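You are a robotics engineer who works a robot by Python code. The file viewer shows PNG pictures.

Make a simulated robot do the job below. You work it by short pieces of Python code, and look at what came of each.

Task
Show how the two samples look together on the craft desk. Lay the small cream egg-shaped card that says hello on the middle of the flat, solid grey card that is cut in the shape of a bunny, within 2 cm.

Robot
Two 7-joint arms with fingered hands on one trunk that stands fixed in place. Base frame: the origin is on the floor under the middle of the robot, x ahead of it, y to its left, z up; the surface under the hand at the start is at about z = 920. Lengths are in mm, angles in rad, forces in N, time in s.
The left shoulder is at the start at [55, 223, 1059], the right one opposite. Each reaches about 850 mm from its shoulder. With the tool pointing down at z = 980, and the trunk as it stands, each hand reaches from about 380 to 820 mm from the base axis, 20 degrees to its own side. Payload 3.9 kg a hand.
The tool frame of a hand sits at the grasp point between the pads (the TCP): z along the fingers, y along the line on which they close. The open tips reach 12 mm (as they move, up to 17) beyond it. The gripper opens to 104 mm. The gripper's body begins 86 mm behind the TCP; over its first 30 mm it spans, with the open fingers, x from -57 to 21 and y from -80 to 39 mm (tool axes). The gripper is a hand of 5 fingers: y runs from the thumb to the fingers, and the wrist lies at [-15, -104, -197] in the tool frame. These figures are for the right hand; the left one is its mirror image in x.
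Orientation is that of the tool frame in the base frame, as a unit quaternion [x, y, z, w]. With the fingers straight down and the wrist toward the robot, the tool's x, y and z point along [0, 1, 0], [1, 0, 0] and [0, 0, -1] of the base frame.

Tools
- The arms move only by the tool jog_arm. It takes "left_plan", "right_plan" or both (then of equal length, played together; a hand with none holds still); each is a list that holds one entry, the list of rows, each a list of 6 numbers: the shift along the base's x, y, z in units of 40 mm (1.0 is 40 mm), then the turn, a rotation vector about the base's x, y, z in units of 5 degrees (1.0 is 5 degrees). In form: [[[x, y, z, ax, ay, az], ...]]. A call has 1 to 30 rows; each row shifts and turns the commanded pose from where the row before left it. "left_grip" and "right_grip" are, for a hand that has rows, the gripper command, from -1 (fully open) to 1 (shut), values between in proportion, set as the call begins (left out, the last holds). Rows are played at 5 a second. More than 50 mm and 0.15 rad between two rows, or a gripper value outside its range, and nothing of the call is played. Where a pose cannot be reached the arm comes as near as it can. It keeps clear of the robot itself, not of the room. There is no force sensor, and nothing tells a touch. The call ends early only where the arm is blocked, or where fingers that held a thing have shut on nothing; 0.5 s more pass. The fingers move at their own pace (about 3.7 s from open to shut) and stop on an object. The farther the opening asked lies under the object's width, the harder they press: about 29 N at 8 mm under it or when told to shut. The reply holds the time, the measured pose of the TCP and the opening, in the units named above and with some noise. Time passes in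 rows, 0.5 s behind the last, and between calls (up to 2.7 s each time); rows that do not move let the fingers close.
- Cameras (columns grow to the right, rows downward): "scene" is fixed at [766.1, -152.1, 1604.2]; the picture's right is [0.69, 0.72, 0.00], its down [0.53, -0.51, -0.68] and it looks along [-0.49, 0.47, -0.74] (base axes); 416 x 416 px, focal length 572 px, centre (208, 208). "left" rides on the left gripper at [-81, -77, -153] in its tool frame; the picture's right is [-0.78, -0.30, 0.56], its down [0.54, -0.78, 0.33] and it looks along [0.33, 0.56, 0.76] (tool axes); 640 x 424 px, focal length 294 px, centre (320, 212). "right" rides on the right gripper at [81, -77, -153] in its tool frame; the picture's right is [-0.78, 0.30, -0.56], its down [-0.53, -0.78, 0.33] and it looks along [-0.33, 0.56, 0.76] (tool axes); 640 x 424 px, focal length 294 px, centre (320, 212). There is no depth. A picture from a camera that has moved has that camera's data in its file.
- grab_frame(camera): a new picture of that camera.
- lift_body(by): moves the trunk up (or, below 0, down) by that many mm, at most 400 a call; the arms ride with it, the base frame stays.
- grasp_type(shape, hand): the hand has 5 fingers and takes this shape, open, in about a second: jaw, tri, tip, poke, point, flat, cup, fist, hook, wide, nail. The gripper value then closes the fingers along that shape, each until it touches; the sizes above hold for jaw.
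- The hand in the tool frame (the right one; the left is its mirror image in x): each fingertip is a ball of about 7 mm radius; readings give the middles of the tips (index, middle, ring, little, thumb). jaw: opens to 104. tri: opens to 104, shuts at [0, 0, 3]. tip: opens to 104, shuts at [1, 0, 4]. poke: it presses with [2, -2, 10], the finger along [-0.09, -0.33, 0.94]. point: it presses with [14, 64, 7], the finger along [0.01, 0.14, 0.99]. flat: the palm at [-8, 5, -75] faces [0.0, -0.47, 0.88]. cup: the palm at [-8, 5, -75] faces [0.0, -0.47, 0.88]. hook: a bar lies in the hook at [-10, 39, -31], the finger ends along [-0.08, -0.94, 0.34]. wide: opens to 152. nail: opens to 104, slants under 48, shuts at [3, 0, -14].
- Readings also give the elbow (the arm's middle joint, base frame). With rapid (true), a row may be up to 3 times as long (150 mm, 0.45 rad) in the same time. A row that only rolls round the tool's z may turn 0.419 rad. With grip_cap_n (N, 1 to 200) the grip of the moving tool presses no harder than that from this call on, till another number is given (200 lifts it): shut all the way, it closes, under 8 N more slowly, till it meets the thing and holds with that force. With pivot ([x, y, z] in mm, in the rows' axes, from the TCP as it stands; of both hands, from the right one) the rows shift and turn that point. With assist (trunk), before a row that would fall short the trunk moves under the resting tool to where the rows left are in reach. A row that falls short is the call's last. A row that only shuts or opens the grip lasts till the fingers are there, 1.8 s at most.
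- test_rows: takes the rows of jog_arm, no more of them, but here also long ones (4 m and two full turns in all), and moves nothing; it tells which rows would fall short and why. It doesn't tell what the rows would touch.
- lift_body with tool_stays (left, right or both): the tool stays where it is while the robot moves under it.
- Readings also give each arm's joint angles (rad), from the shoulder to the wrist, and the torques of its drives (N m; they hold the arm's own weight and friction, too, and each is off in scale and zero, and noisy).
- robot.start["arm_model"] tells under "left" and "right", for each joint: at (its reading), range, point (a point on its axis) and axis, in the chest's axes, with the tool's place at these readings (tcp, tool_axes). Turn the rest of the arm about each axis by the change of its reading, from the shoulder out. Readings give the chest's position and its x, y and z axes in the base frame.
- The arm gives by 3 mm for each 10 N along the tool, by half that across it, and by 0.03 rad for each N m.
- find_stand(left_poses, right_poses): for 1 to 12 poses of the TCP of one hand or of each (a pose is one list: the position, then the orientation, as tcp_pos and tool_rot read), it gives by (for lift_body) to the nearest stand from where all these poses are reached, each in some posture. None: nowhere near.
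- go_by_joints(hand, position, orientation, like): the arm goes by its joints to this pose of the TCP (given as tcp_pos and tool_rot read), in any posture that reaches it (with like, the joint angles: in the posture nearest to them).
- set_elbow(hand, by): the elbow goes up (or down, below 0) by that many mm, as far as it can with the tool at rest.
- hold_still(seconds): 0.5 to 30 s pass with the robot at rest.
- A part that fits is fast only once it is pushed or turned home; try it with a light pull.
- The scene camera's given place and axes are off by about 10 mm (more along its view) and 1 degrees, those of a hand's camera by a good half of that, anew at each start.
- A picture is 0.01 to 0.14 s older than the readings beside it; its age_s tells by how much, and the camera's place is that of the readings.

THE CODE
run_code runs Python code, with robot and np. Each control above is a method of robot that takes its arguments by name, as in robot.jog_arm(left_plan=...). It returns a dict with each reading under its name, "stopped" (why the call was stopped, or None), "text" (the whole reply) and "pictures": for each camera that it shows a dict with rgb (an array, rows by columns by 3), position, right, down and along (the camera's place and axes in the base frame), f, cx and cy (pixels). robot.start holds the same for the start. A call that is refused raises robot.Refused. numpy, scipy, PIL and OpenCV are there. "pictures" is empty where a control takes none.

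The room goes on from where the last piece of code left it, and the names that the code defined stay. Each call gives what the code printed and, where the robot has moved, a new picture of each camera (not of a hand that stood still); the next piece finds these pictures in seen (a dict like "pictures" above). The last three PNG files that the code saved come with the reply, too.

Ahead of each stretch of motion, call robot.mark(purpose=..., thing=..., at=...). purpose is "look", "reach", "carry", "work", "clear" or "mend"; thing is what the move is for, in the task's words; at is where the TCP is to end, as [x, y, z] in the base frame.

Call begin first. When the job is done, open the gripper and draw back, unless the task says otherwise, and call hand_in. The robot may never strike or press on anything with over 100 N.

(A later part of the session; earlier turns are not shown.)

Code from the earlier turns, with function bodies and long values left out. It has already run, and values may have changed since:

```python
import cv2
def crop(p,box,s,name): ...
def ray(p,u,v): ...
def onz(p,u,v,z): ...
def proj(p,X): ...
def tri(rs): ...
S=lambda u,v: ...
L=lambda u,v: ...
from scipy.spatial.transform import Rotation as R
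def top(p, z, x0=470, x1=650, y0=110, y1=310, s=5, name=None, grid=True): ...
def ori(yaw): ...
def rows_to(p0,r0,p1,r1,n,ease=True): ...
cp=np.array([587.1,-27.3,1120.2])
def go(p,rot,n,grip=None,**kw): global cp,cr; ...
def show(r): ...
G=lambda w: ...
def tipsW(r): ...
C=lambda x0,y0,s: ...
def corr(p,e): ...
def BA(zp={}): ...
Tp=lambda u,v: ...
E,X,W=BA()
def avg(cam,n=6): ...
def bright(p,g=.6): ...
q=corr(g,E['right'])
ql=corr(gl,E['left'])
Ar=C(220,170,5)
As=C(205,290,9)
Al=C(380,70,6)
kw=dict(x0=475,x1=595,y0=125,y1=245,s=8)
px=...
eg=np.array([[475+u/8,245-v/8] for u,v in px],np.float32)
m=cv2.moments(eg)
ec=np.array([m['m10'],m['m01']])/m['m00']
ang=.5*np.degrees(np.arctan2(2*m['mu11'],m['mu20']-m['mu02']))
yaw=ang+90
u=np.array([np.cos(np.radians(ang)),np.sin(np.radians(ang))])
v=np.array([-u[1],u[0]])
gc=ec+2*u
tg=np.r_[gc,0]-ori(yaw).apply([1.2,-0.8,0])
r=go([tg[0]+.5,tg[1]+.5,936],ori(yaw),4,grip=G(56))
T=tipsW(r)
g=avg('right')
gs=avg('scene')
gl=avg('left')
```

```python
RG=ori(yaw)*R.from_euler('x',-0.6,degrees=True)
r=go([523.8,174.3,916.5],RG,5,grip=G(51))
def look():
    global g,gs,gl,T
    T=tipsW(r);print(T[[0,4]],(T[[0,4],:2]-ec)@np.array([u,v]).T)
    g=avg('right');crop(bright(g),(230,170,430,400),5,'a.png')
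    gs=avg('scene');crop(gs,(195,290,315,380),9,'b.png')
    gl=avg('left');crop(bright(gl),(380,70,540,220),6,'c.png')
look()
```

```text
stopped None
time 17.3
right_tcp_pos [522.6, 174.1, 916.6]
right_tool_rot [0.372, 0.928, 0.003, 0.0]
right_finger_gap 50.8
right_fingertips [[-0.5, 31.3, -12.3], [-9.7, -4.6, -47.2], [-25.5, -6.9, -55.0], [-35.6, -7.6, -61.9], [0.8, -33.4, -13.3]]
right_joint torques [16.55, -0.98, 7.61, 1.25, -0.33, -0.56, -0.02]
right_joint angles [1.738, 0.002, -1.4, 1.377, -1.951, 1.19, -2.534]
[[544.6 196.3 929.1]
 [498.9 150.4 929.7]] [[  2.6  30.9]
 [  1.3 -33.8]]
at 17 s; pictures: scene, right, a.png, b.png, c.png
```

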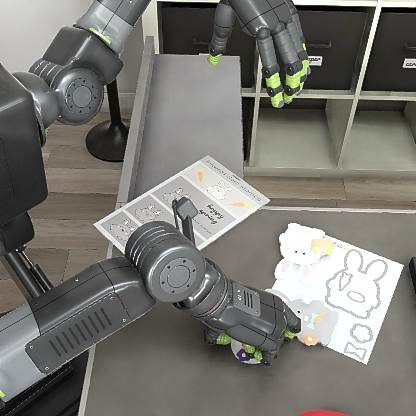

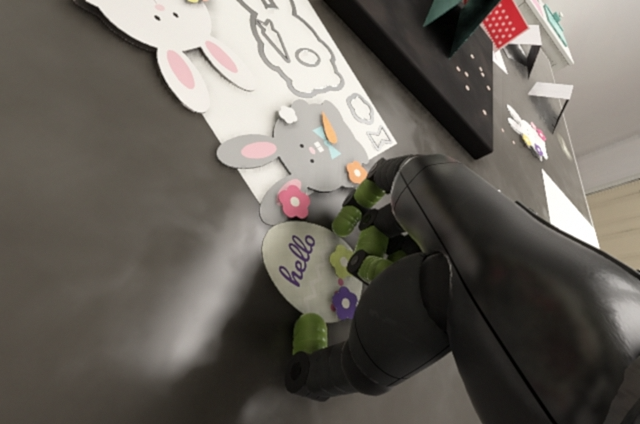

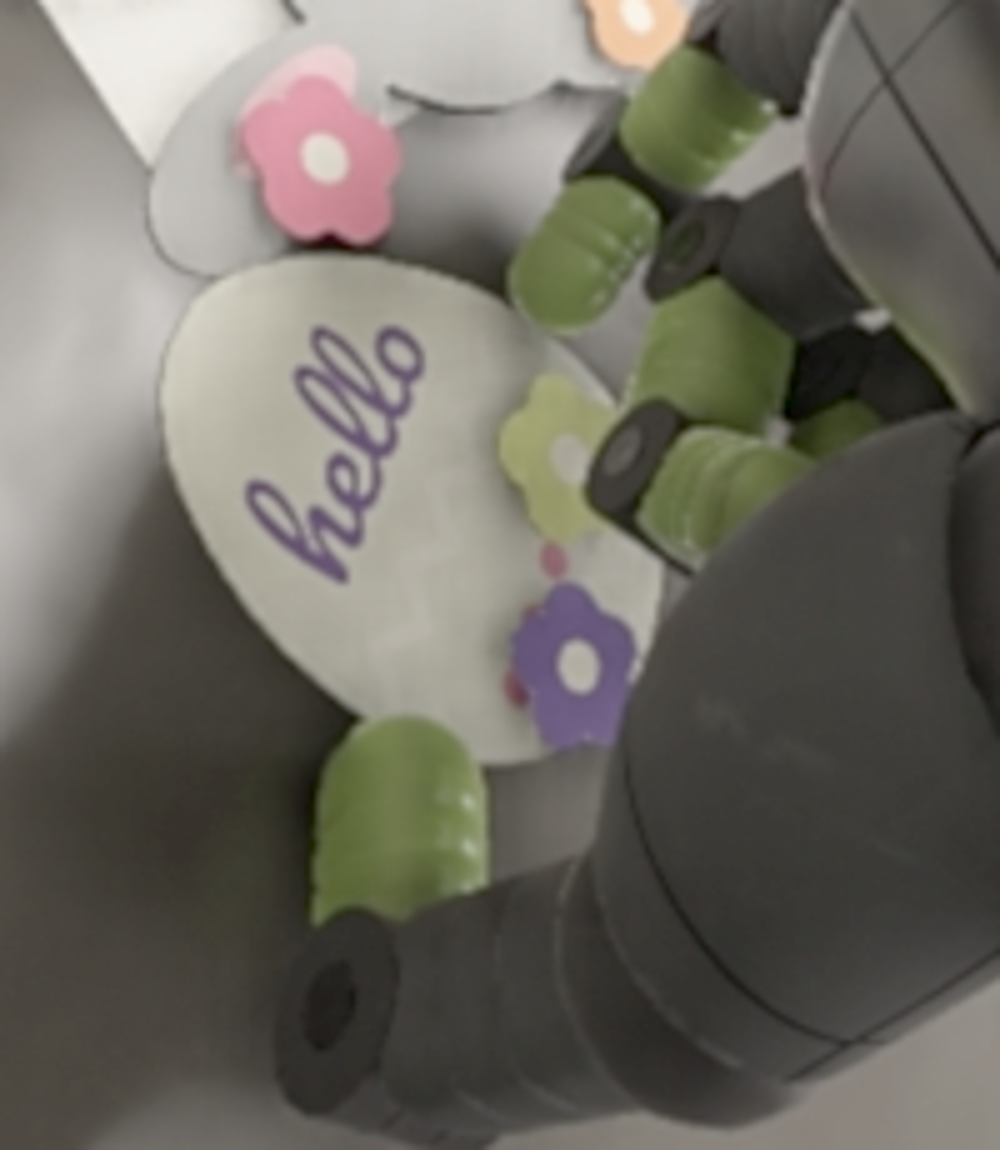

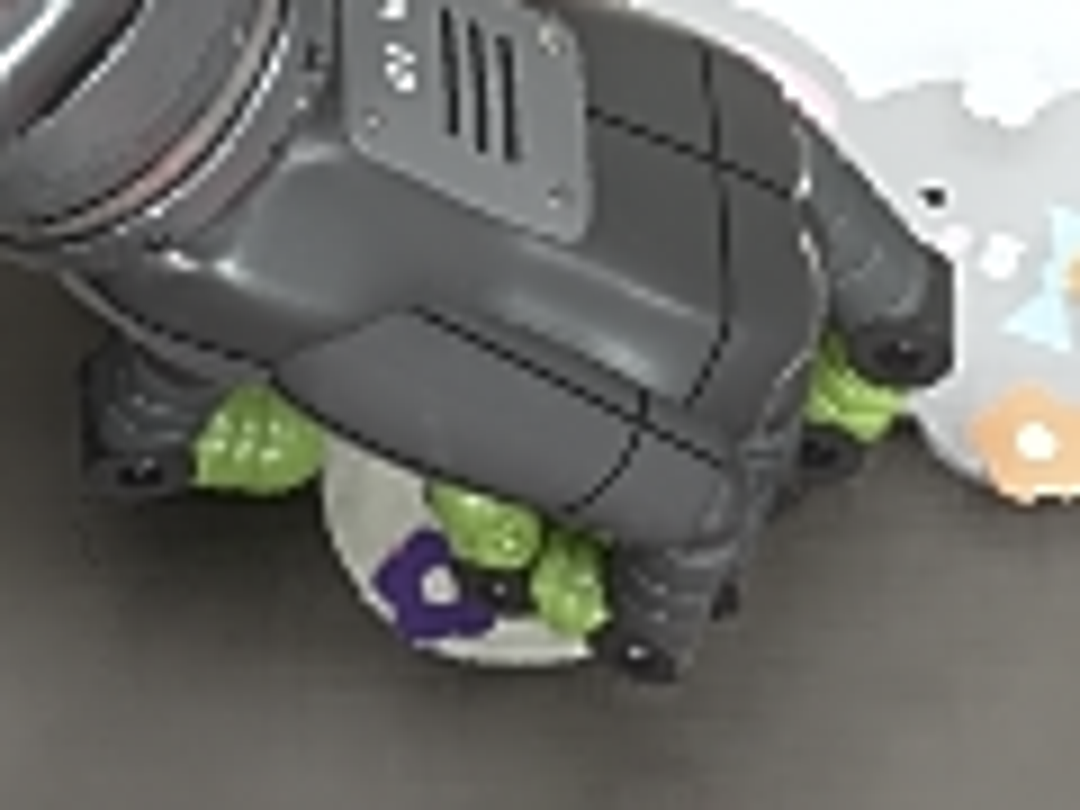

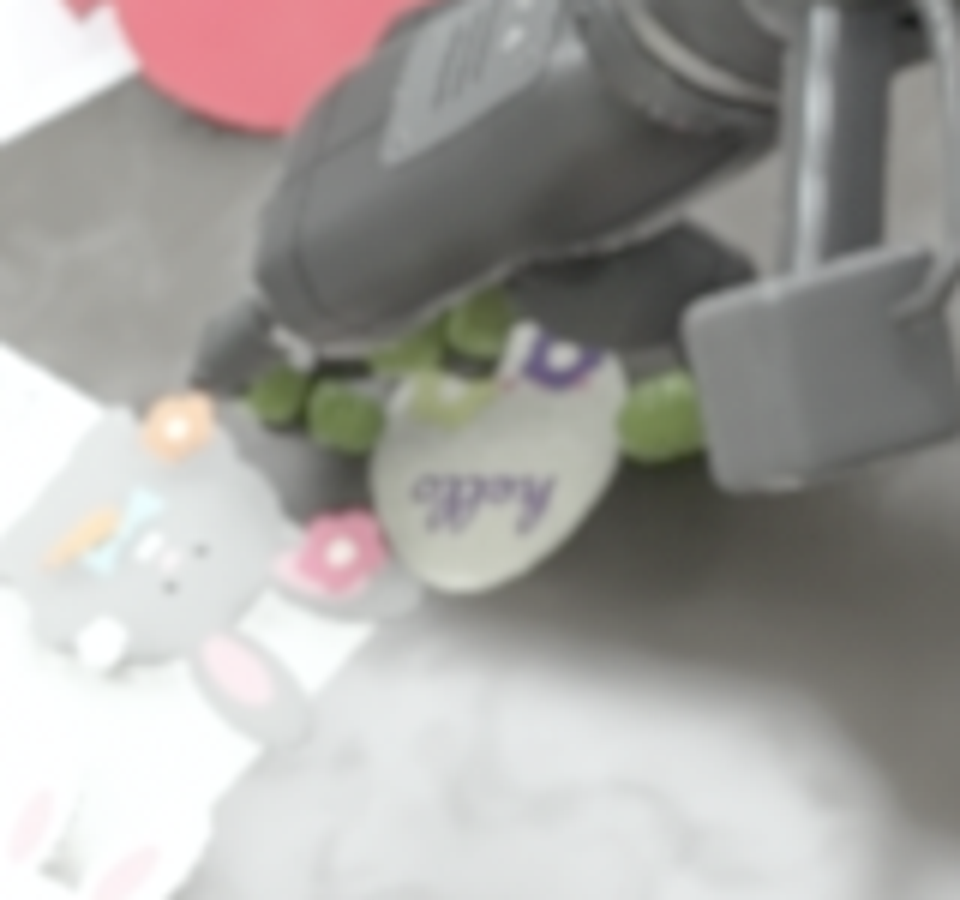

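```python
r=go(cp+[0.8,0.8,-3.2],RG,2)
look()
```

```text
stopped None
time 18.2
right_tcp_pos [522.6, 175.1, 915.6]
right_tool_rot [0.372, 0.928, 0.003, 0.0]
right_finger_gap 50.4
right_fingertips [[-0.5, 31.3, -12.3], [-9.7, -4.6, -47.2], [-25.5, -6.9, -55.0], [-35.6, -7.6, -61.9], [0.8, -33.4, -13.3]]
right_joint torques [15.34, -1.23, 6.21, 0.61, -0.17, -0.32, -0.08]
right_joint angles [1.737, -0.002, -1.401, 1.372, -1.953, 1.189, -2.536]
[[544.6 197.3 928.1]
 [498.9 151.4 928.7]] [[  2.   31.7]
 [  0.6 -33. ]]
at 18 s; pictures: scene, a.png, b.png, c.png
```

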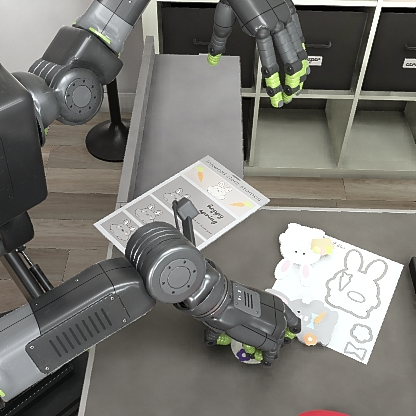

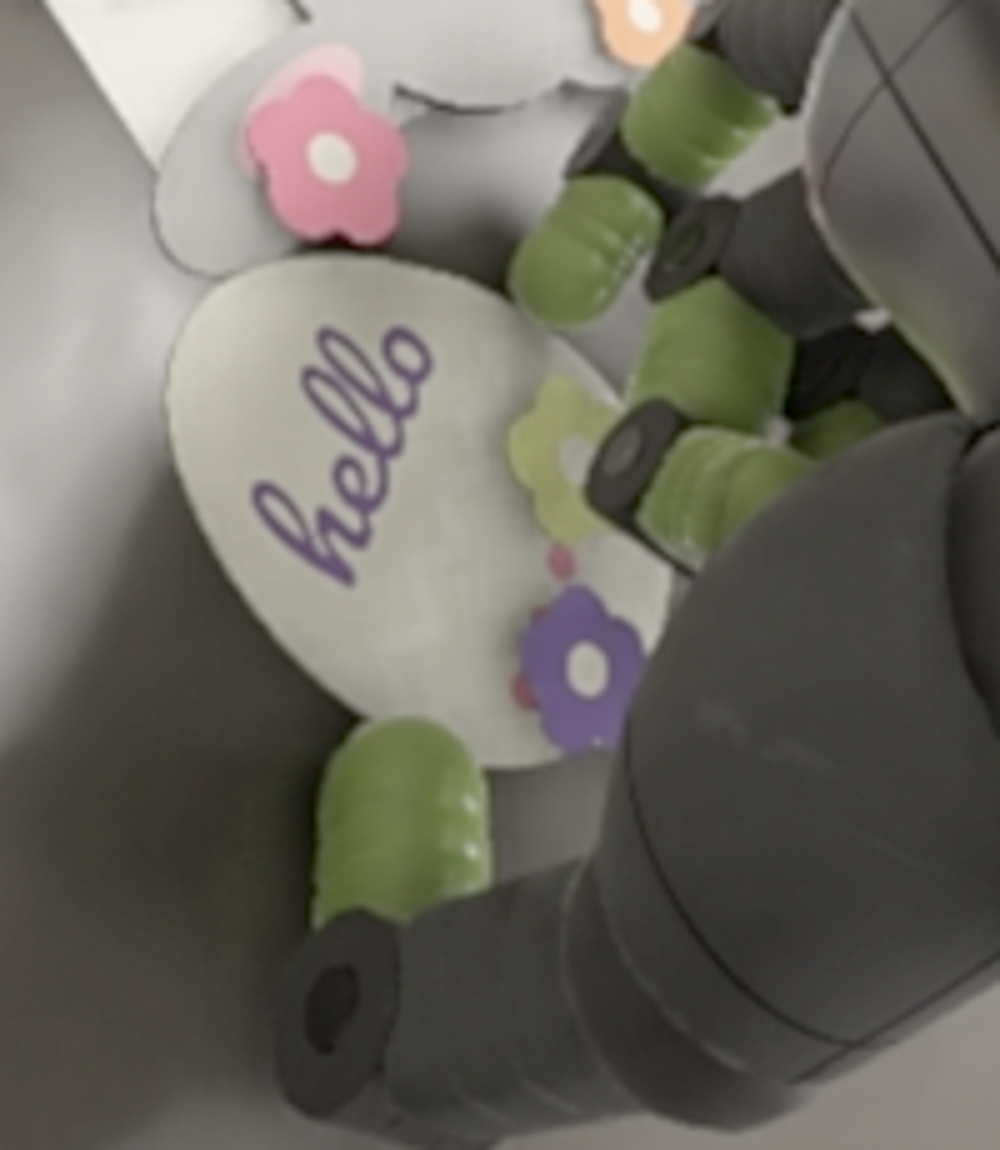

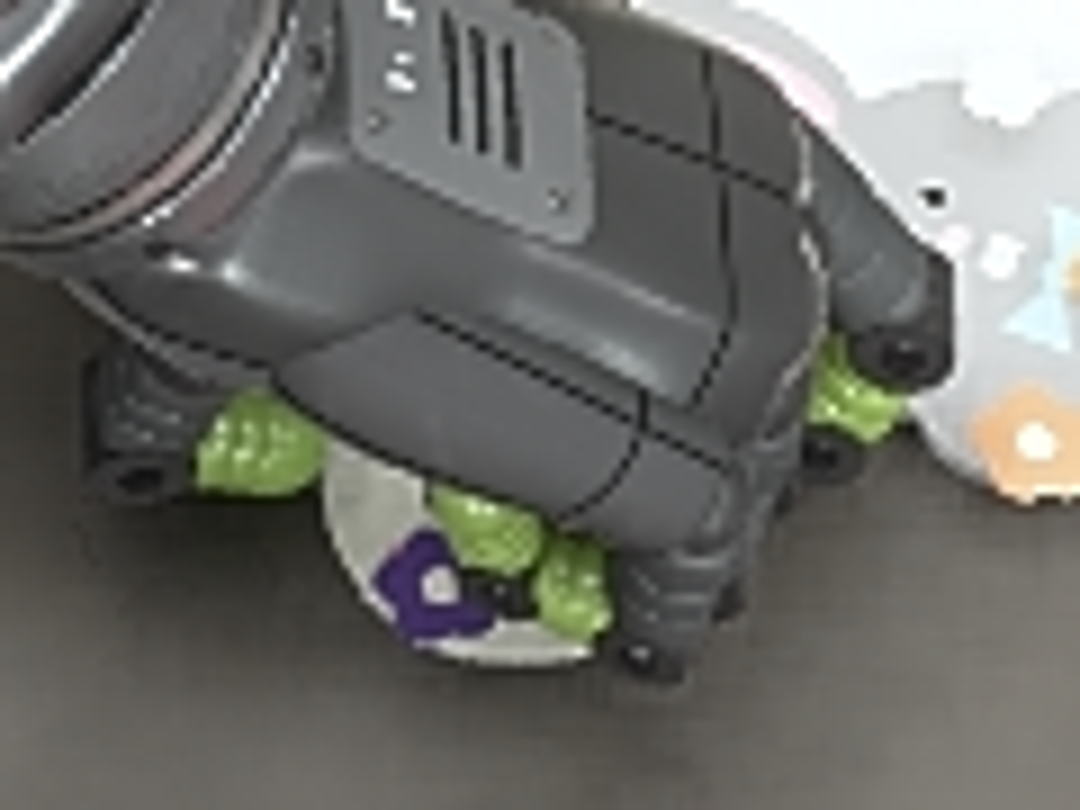

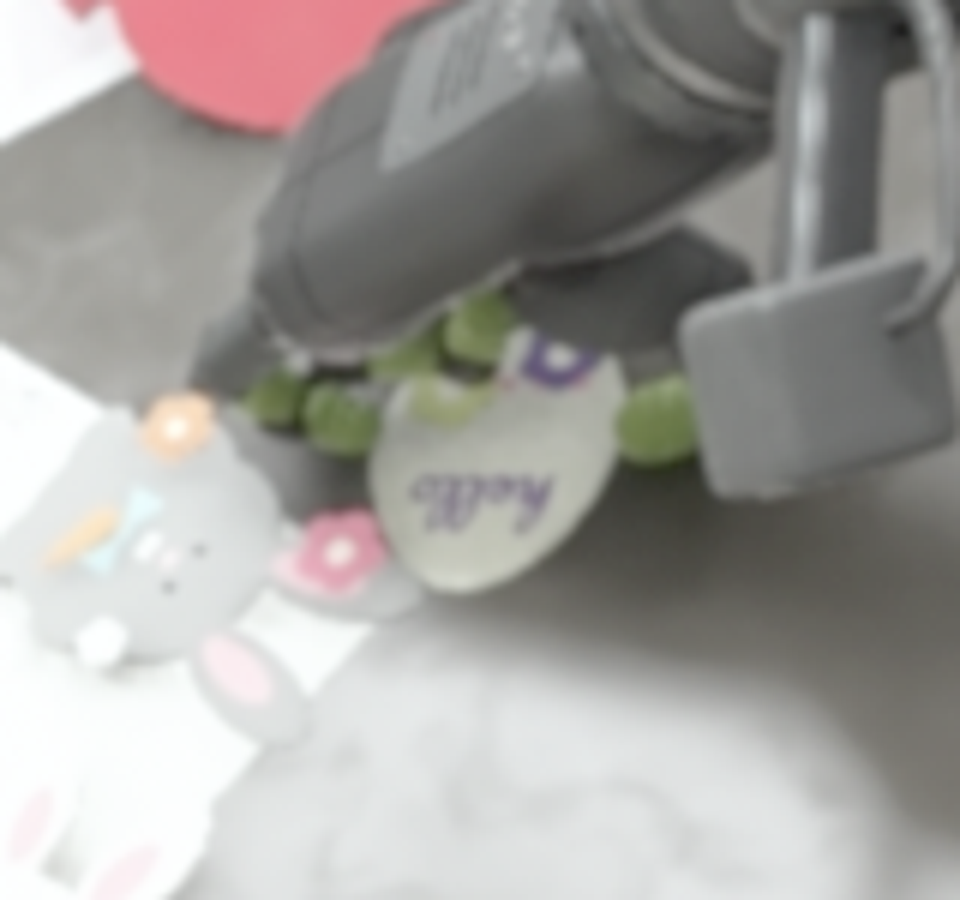

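```python
rows=[[0,0,-1.5/40,0,0,0]]+[[0]*6]*5
r=robot.jog_arm(right_plan=[rows],right_grip=1,grip_cap_n=5);cp=cp+[0,0,-1.5];show(r)
look()
```

```text
stopped None
time 19.7
right_tcp_pos [523.3, 175.2, 915.4]
right_tool_rot [0.372, 0.928, 0.003, 0.0]
right_finger_gap 45.6
right_fingertips [[0.7, 31.0, -14.4], [-9.6, -3.3, -54.6], [-25.0, -6.7, -63.3], [-35.8, -6.7, -68.5], [0.8, -30.4, -13.9]]
right_joint torques [15.09, -0.88, 6.1, 1.32, -0.14, -0.34, 0.0]
right_joint angles [1.733, 0.0, -1.403, 1.375, -1.957, 1.185, -2.534]
[[544.2 198.  930. ]
 [501.7 153.7 929.1]] [[  1.2  31.9]
 [  1.1 -29.5]]
at 20 s; pictures: scene, right, a.png, b.png, c.png
```

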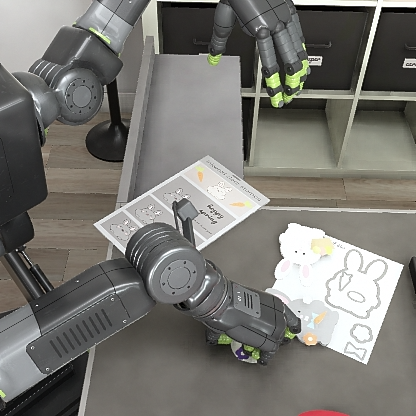

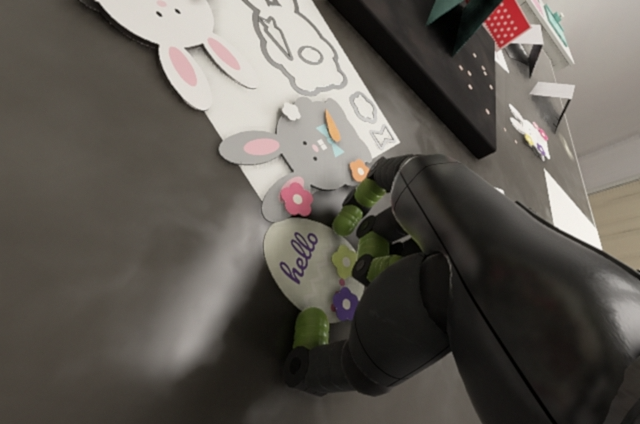

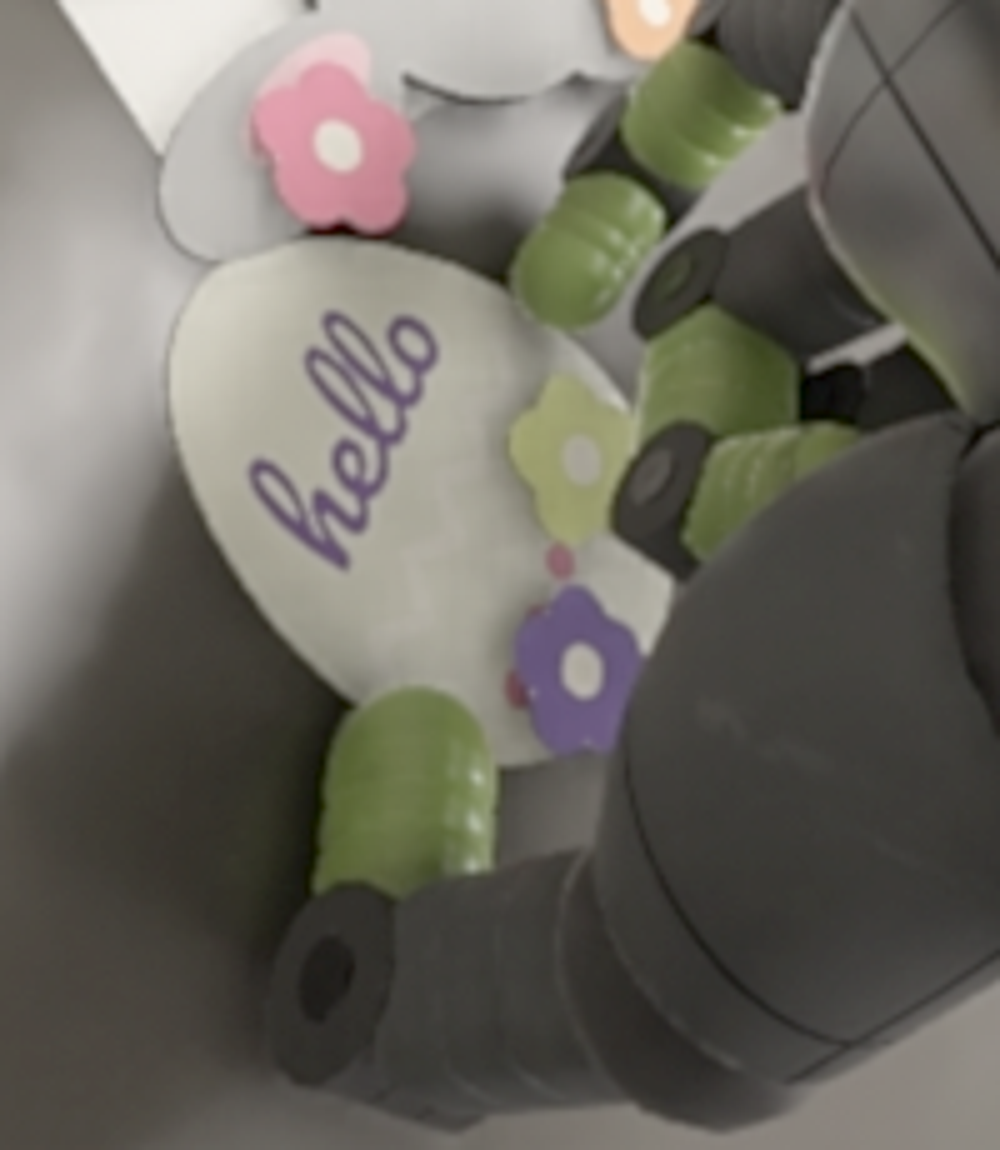

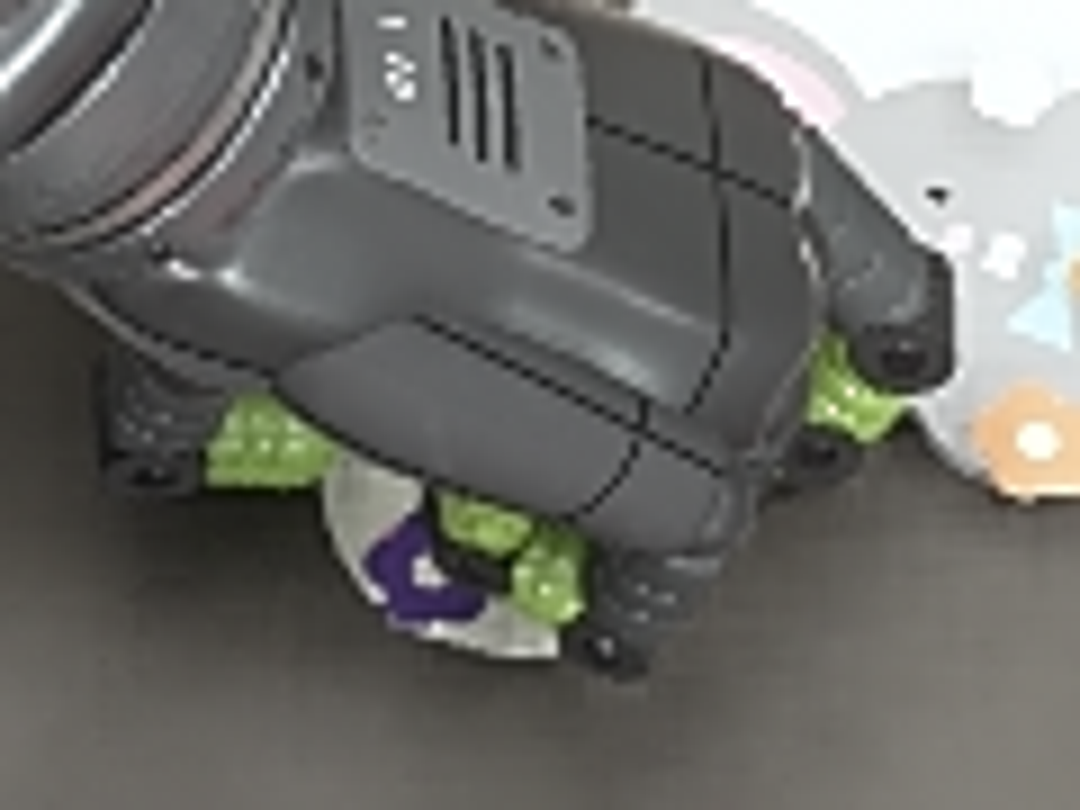

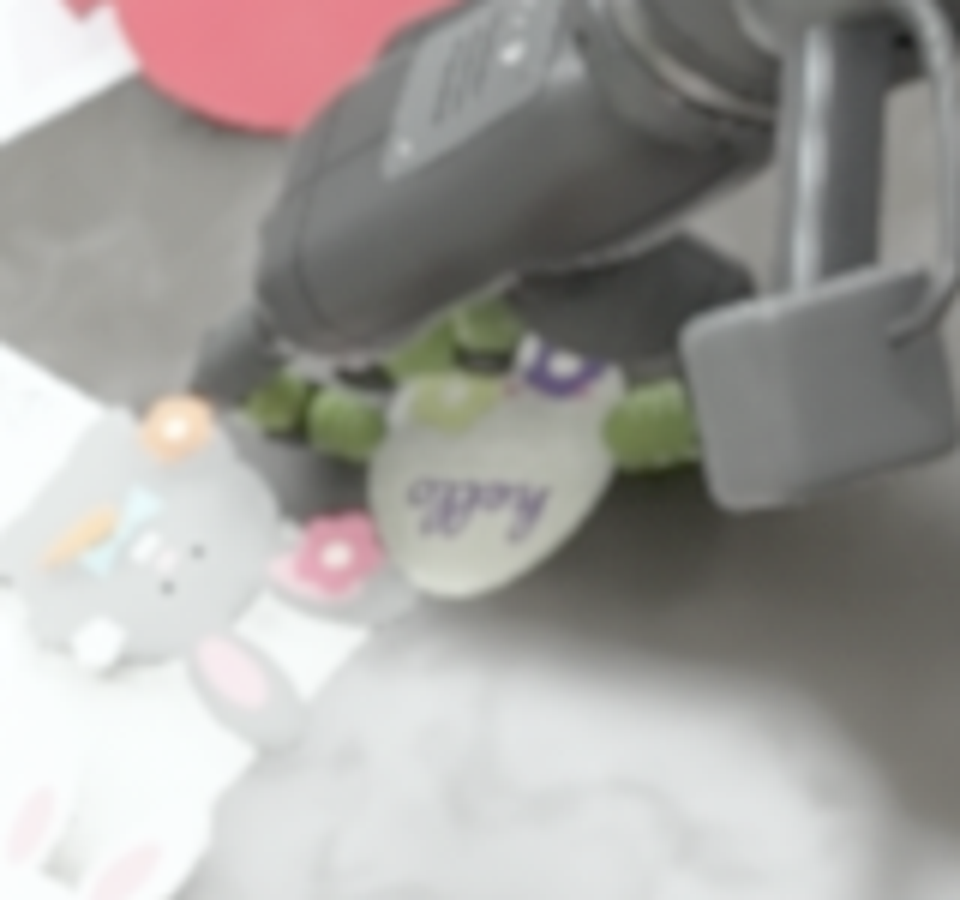

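```python
robot.mark(purpose="carry",thing="small cream egg-shaped card that says hello",at=[548,249,922])
d=np.array([[0.3,-0.7,3.5],[1.5,-3.5,1.5],[0.5,-1.5,5],[0,0,8],[0,0,8],[0,0,6]])
r=robot.jog_arm(right_plan=[[list(map(float,x/40))+[0,0,0] for x in d]]);cp=cp+d.sum(0);show(r)
look()
```

```text
stopped None
time 21.3
right_tcp_pos [524.7, 167.9, 943.0]
right_tool_rot [0.373, 0.928, 0.005, 0.001]
right_finger_gap 45.6
right_fingertips [[0.7, 31.0, -14.4], [-9.6, -3.3, -56.3], [-25.4, -5.1, -63.7], [-37.2, -5.9, -69.3], [0.8, -30.4, -13.9]]
right_joint torques [17.34, 0.27, 7.67, 1.16, -0.24, -0.52, -0.06]
right_joint angles [1.78, 0.012, -1.37, 1.374, -1.911, 1.218, -2.555]
[[545.6 190.6 957.7]
 [503.  146.4 956.6]] [[  7.3  27.5]
 [  7.1 -33.9]]
at 21 s; pictures: scene, right, a.png, b.png, c.png
```

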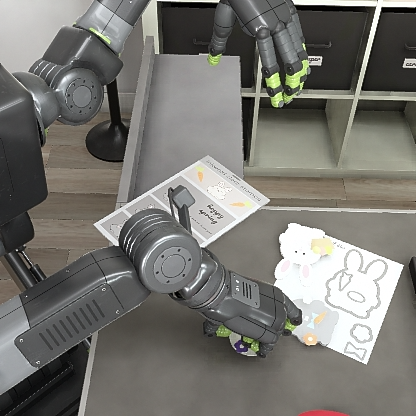

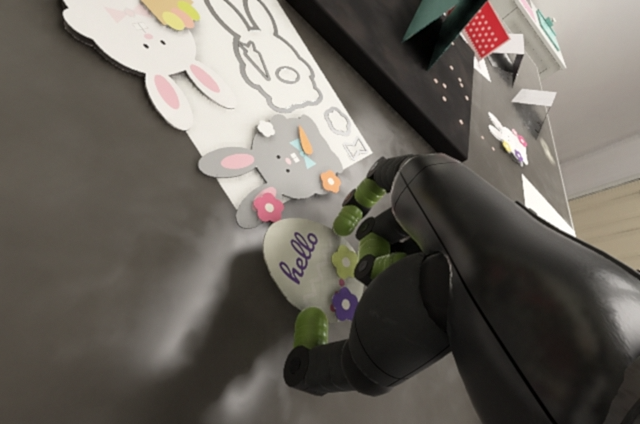

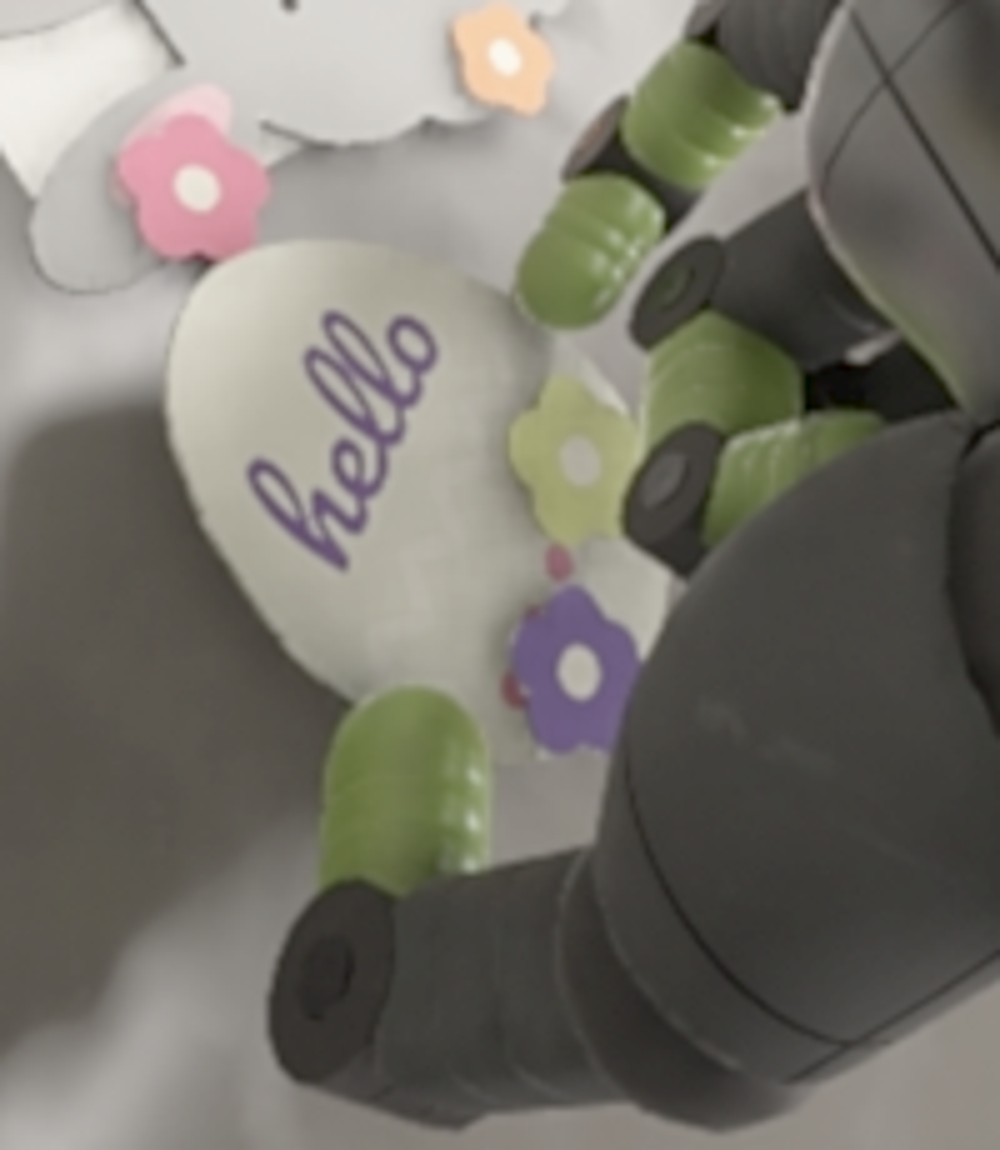

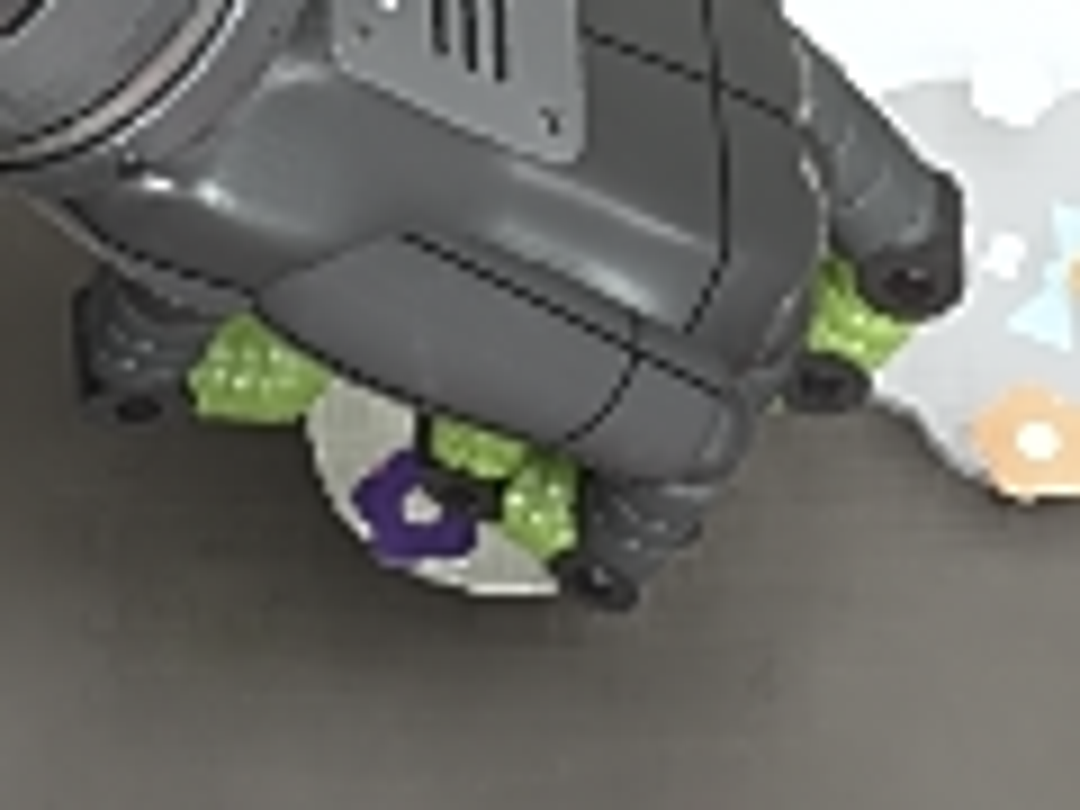

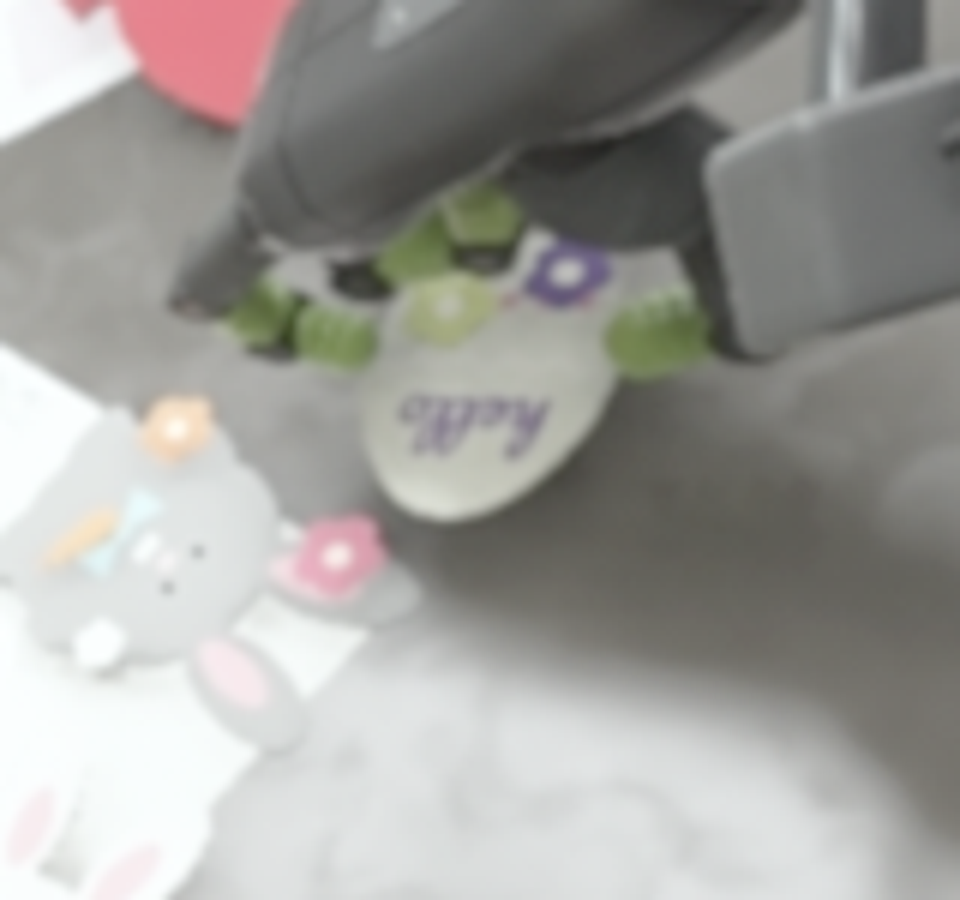

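```python
r5=r;q=corr(g,E['right']);ql=corr(gl,E['left'])
Ar=C(230,170,5);As=C(195,290,9);Al=C(380,70,6)
Y={}
for n,(a,b,c) in {'purple':((579,671),(419,508),(567,271)),'pd':((558,563),None,(514,301)),'green':((581,461),None,(449,306)),'ho':((417,342),None,(414,411)),'hh':((340,568),None,(545,399)),'pink':((197,188),None,(337,555)),'orange':((505,58),(1037,439),(177,428)),'eye2':((290,3),None,(198,551)),'white':(((266-230)*5,(128.3-170)*5),(1012,92),(98,645))}.items():
    rs=[ray(ql,*Al(*c))]+([ray(W['s'],*As(*b))] if b else [])+([ray(q,*Ar(*a))] if a else [])
    Y[n]=tri(rs)[0];print(n,*tri(rs),X.get(n))
kw=dict(x0=475,x1=595,y0=120,y1=240,s=8)
top(q,951,name='a.png',**kw);top(ql,951,name='b.png',**kw)
top(q,924.3,name='c.png',x0=470,x1=620,y0=190,y1=305,s=6)
```

```text
purple [530.7 145.5 953.6] [0.6, 0.5, 0.1] [539.6 153.2 930.3]
pd [532.8 157.7 953.3] [0.2, 0.2] [541.7 165.5 927.3]
green [543.3 167.9 951.2] [0.1, 0.1] [546.2 177.1 929.3]
ho [525.8 187.6 949.4] [0.5, 0.5] [527.  193.1 924.9]
hh [508.8 165.4 947.4] [0.7, 0.7] [512.7 168.9 922.9]
pink [518.4 218.1 924.5] [0.3, 0.3] [517.7 217.2 925.6]
orange [576.8 231.1 927.8] [0.2, 0.2, 0.3] [576.9 231.  927.7]
eye2 [543.1 244.4 923.6] [0.2, 0.2] [542.3 243.6 924.2]
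white [534.5 278.1 925.6] [0.2, 0.3, 0.3] None
at 21 s; pictures: a.png, b.png, c.png
```

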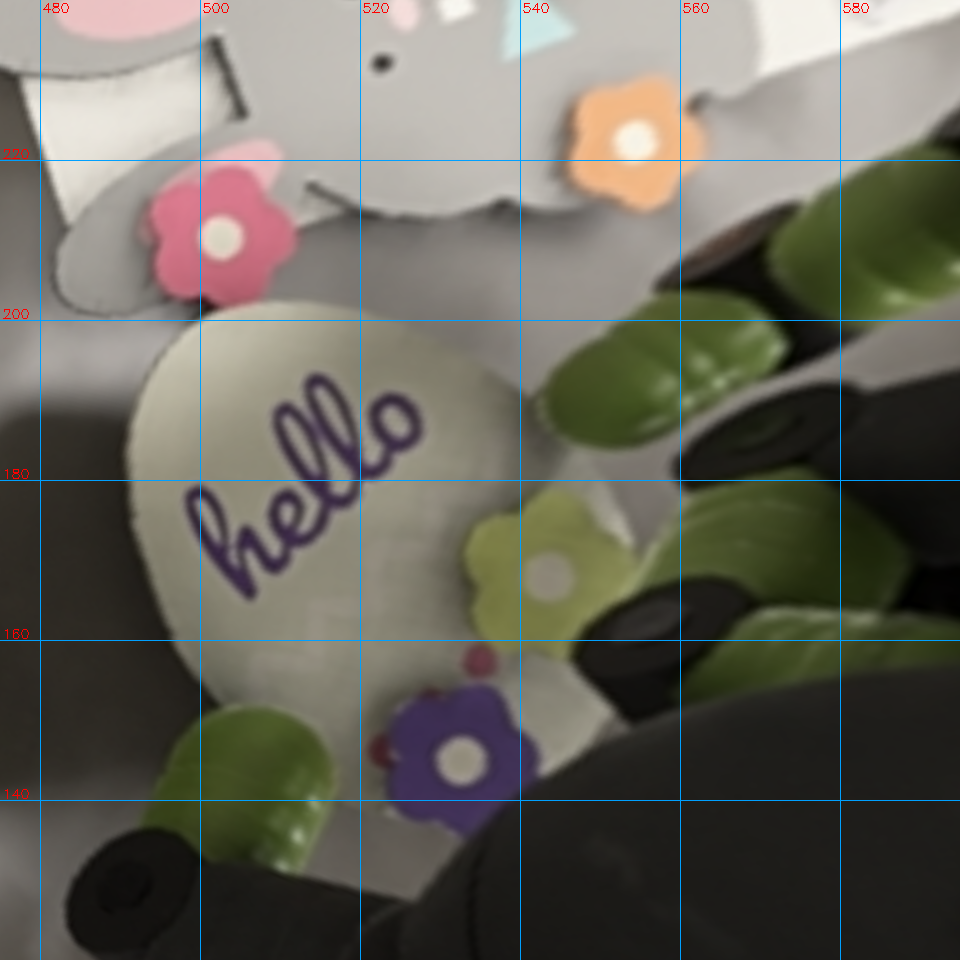

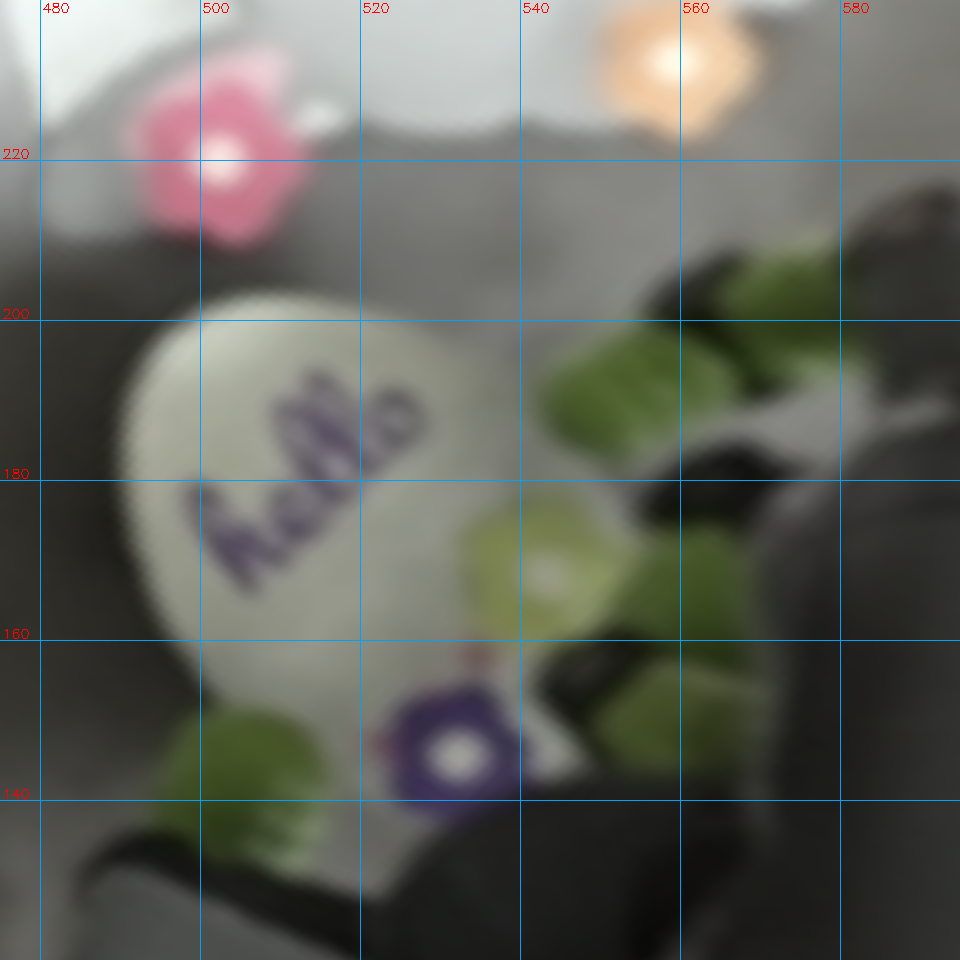

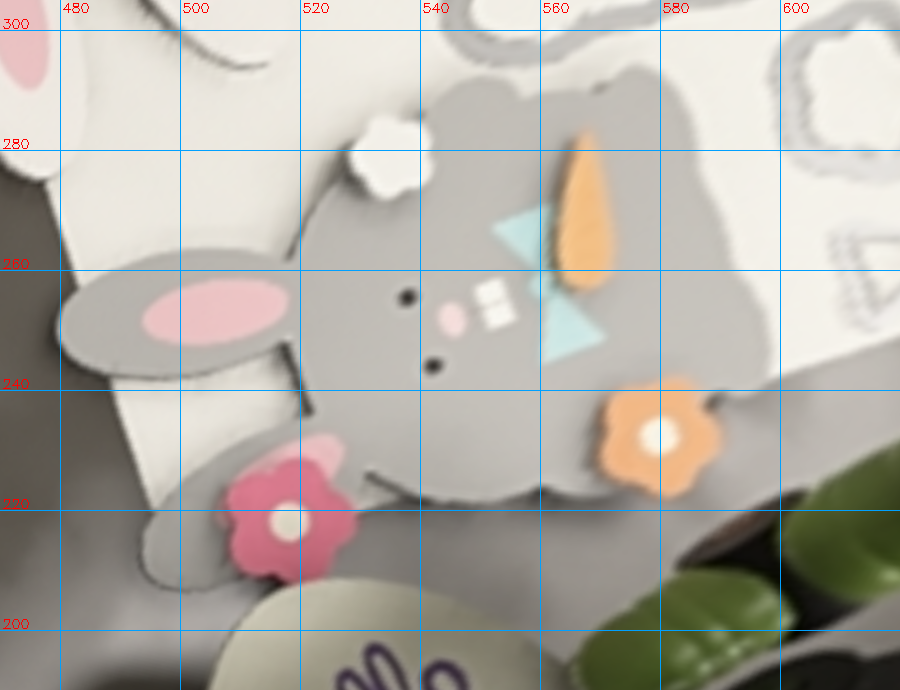

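```python
robot.mark(purpose="carry",thing="small cream egg-shaped card that says hello",at=[549,248.7,923.8])
end=np.array([550,249.2,923.8])
fx=np.array([0,.07,.22,.42,.63,.81,.93,.99,1,1,1]);fz=np.array([0,-.05,-.08,-.08,-.03,.08,.25,.48,.72,.9,1])
pts=np.c_[cp[0]+fx*(end[0]-cp[0]),cp[1]+fx*(end[1]-cp[1]),cp[2]+fz*(end[2]-cp[2])]
r=robot.jog_arm(right_plan=[[list(map(float,x/40))+[0,0,0] for x in np.diff(pts,axis=0)]]);cp=end;show(r)
look();crop(gs,(235,260,355,360),9,'b.png');crop(gl,(340,80,500,230),6,'c.png')
```

```text
stopped None
time 23.6
right_tcp_pos [549.7, 249.7, 920.8]
right_tool_rot [0.373, 0.928, 0.005, 0.001]
right_finger_gap 45.6
right_fingertips [[0.7, 31.0, -14.4], [-9.6, -3.3, -56.3], [-25.4, -5.1, -63.7], [-37.2, -5.9, -69.3], [0.8, -30.4, -13.9]]
right_joint torques [16.64, 0.6, 6.15, 0.18, -0.27, -0.66, -0.05]
right_joint angles [1.854, -0.269, -1.545, 0.944, -1.752, 1.037, -2.662]
[[570.6 272.4 935.5]
 [528.  228.2 934.4]] [[-31.1 104. ]
 [-31.3  42.6]]
at 24 s; pictures: scene, right, a.png, b.png, c.png
```

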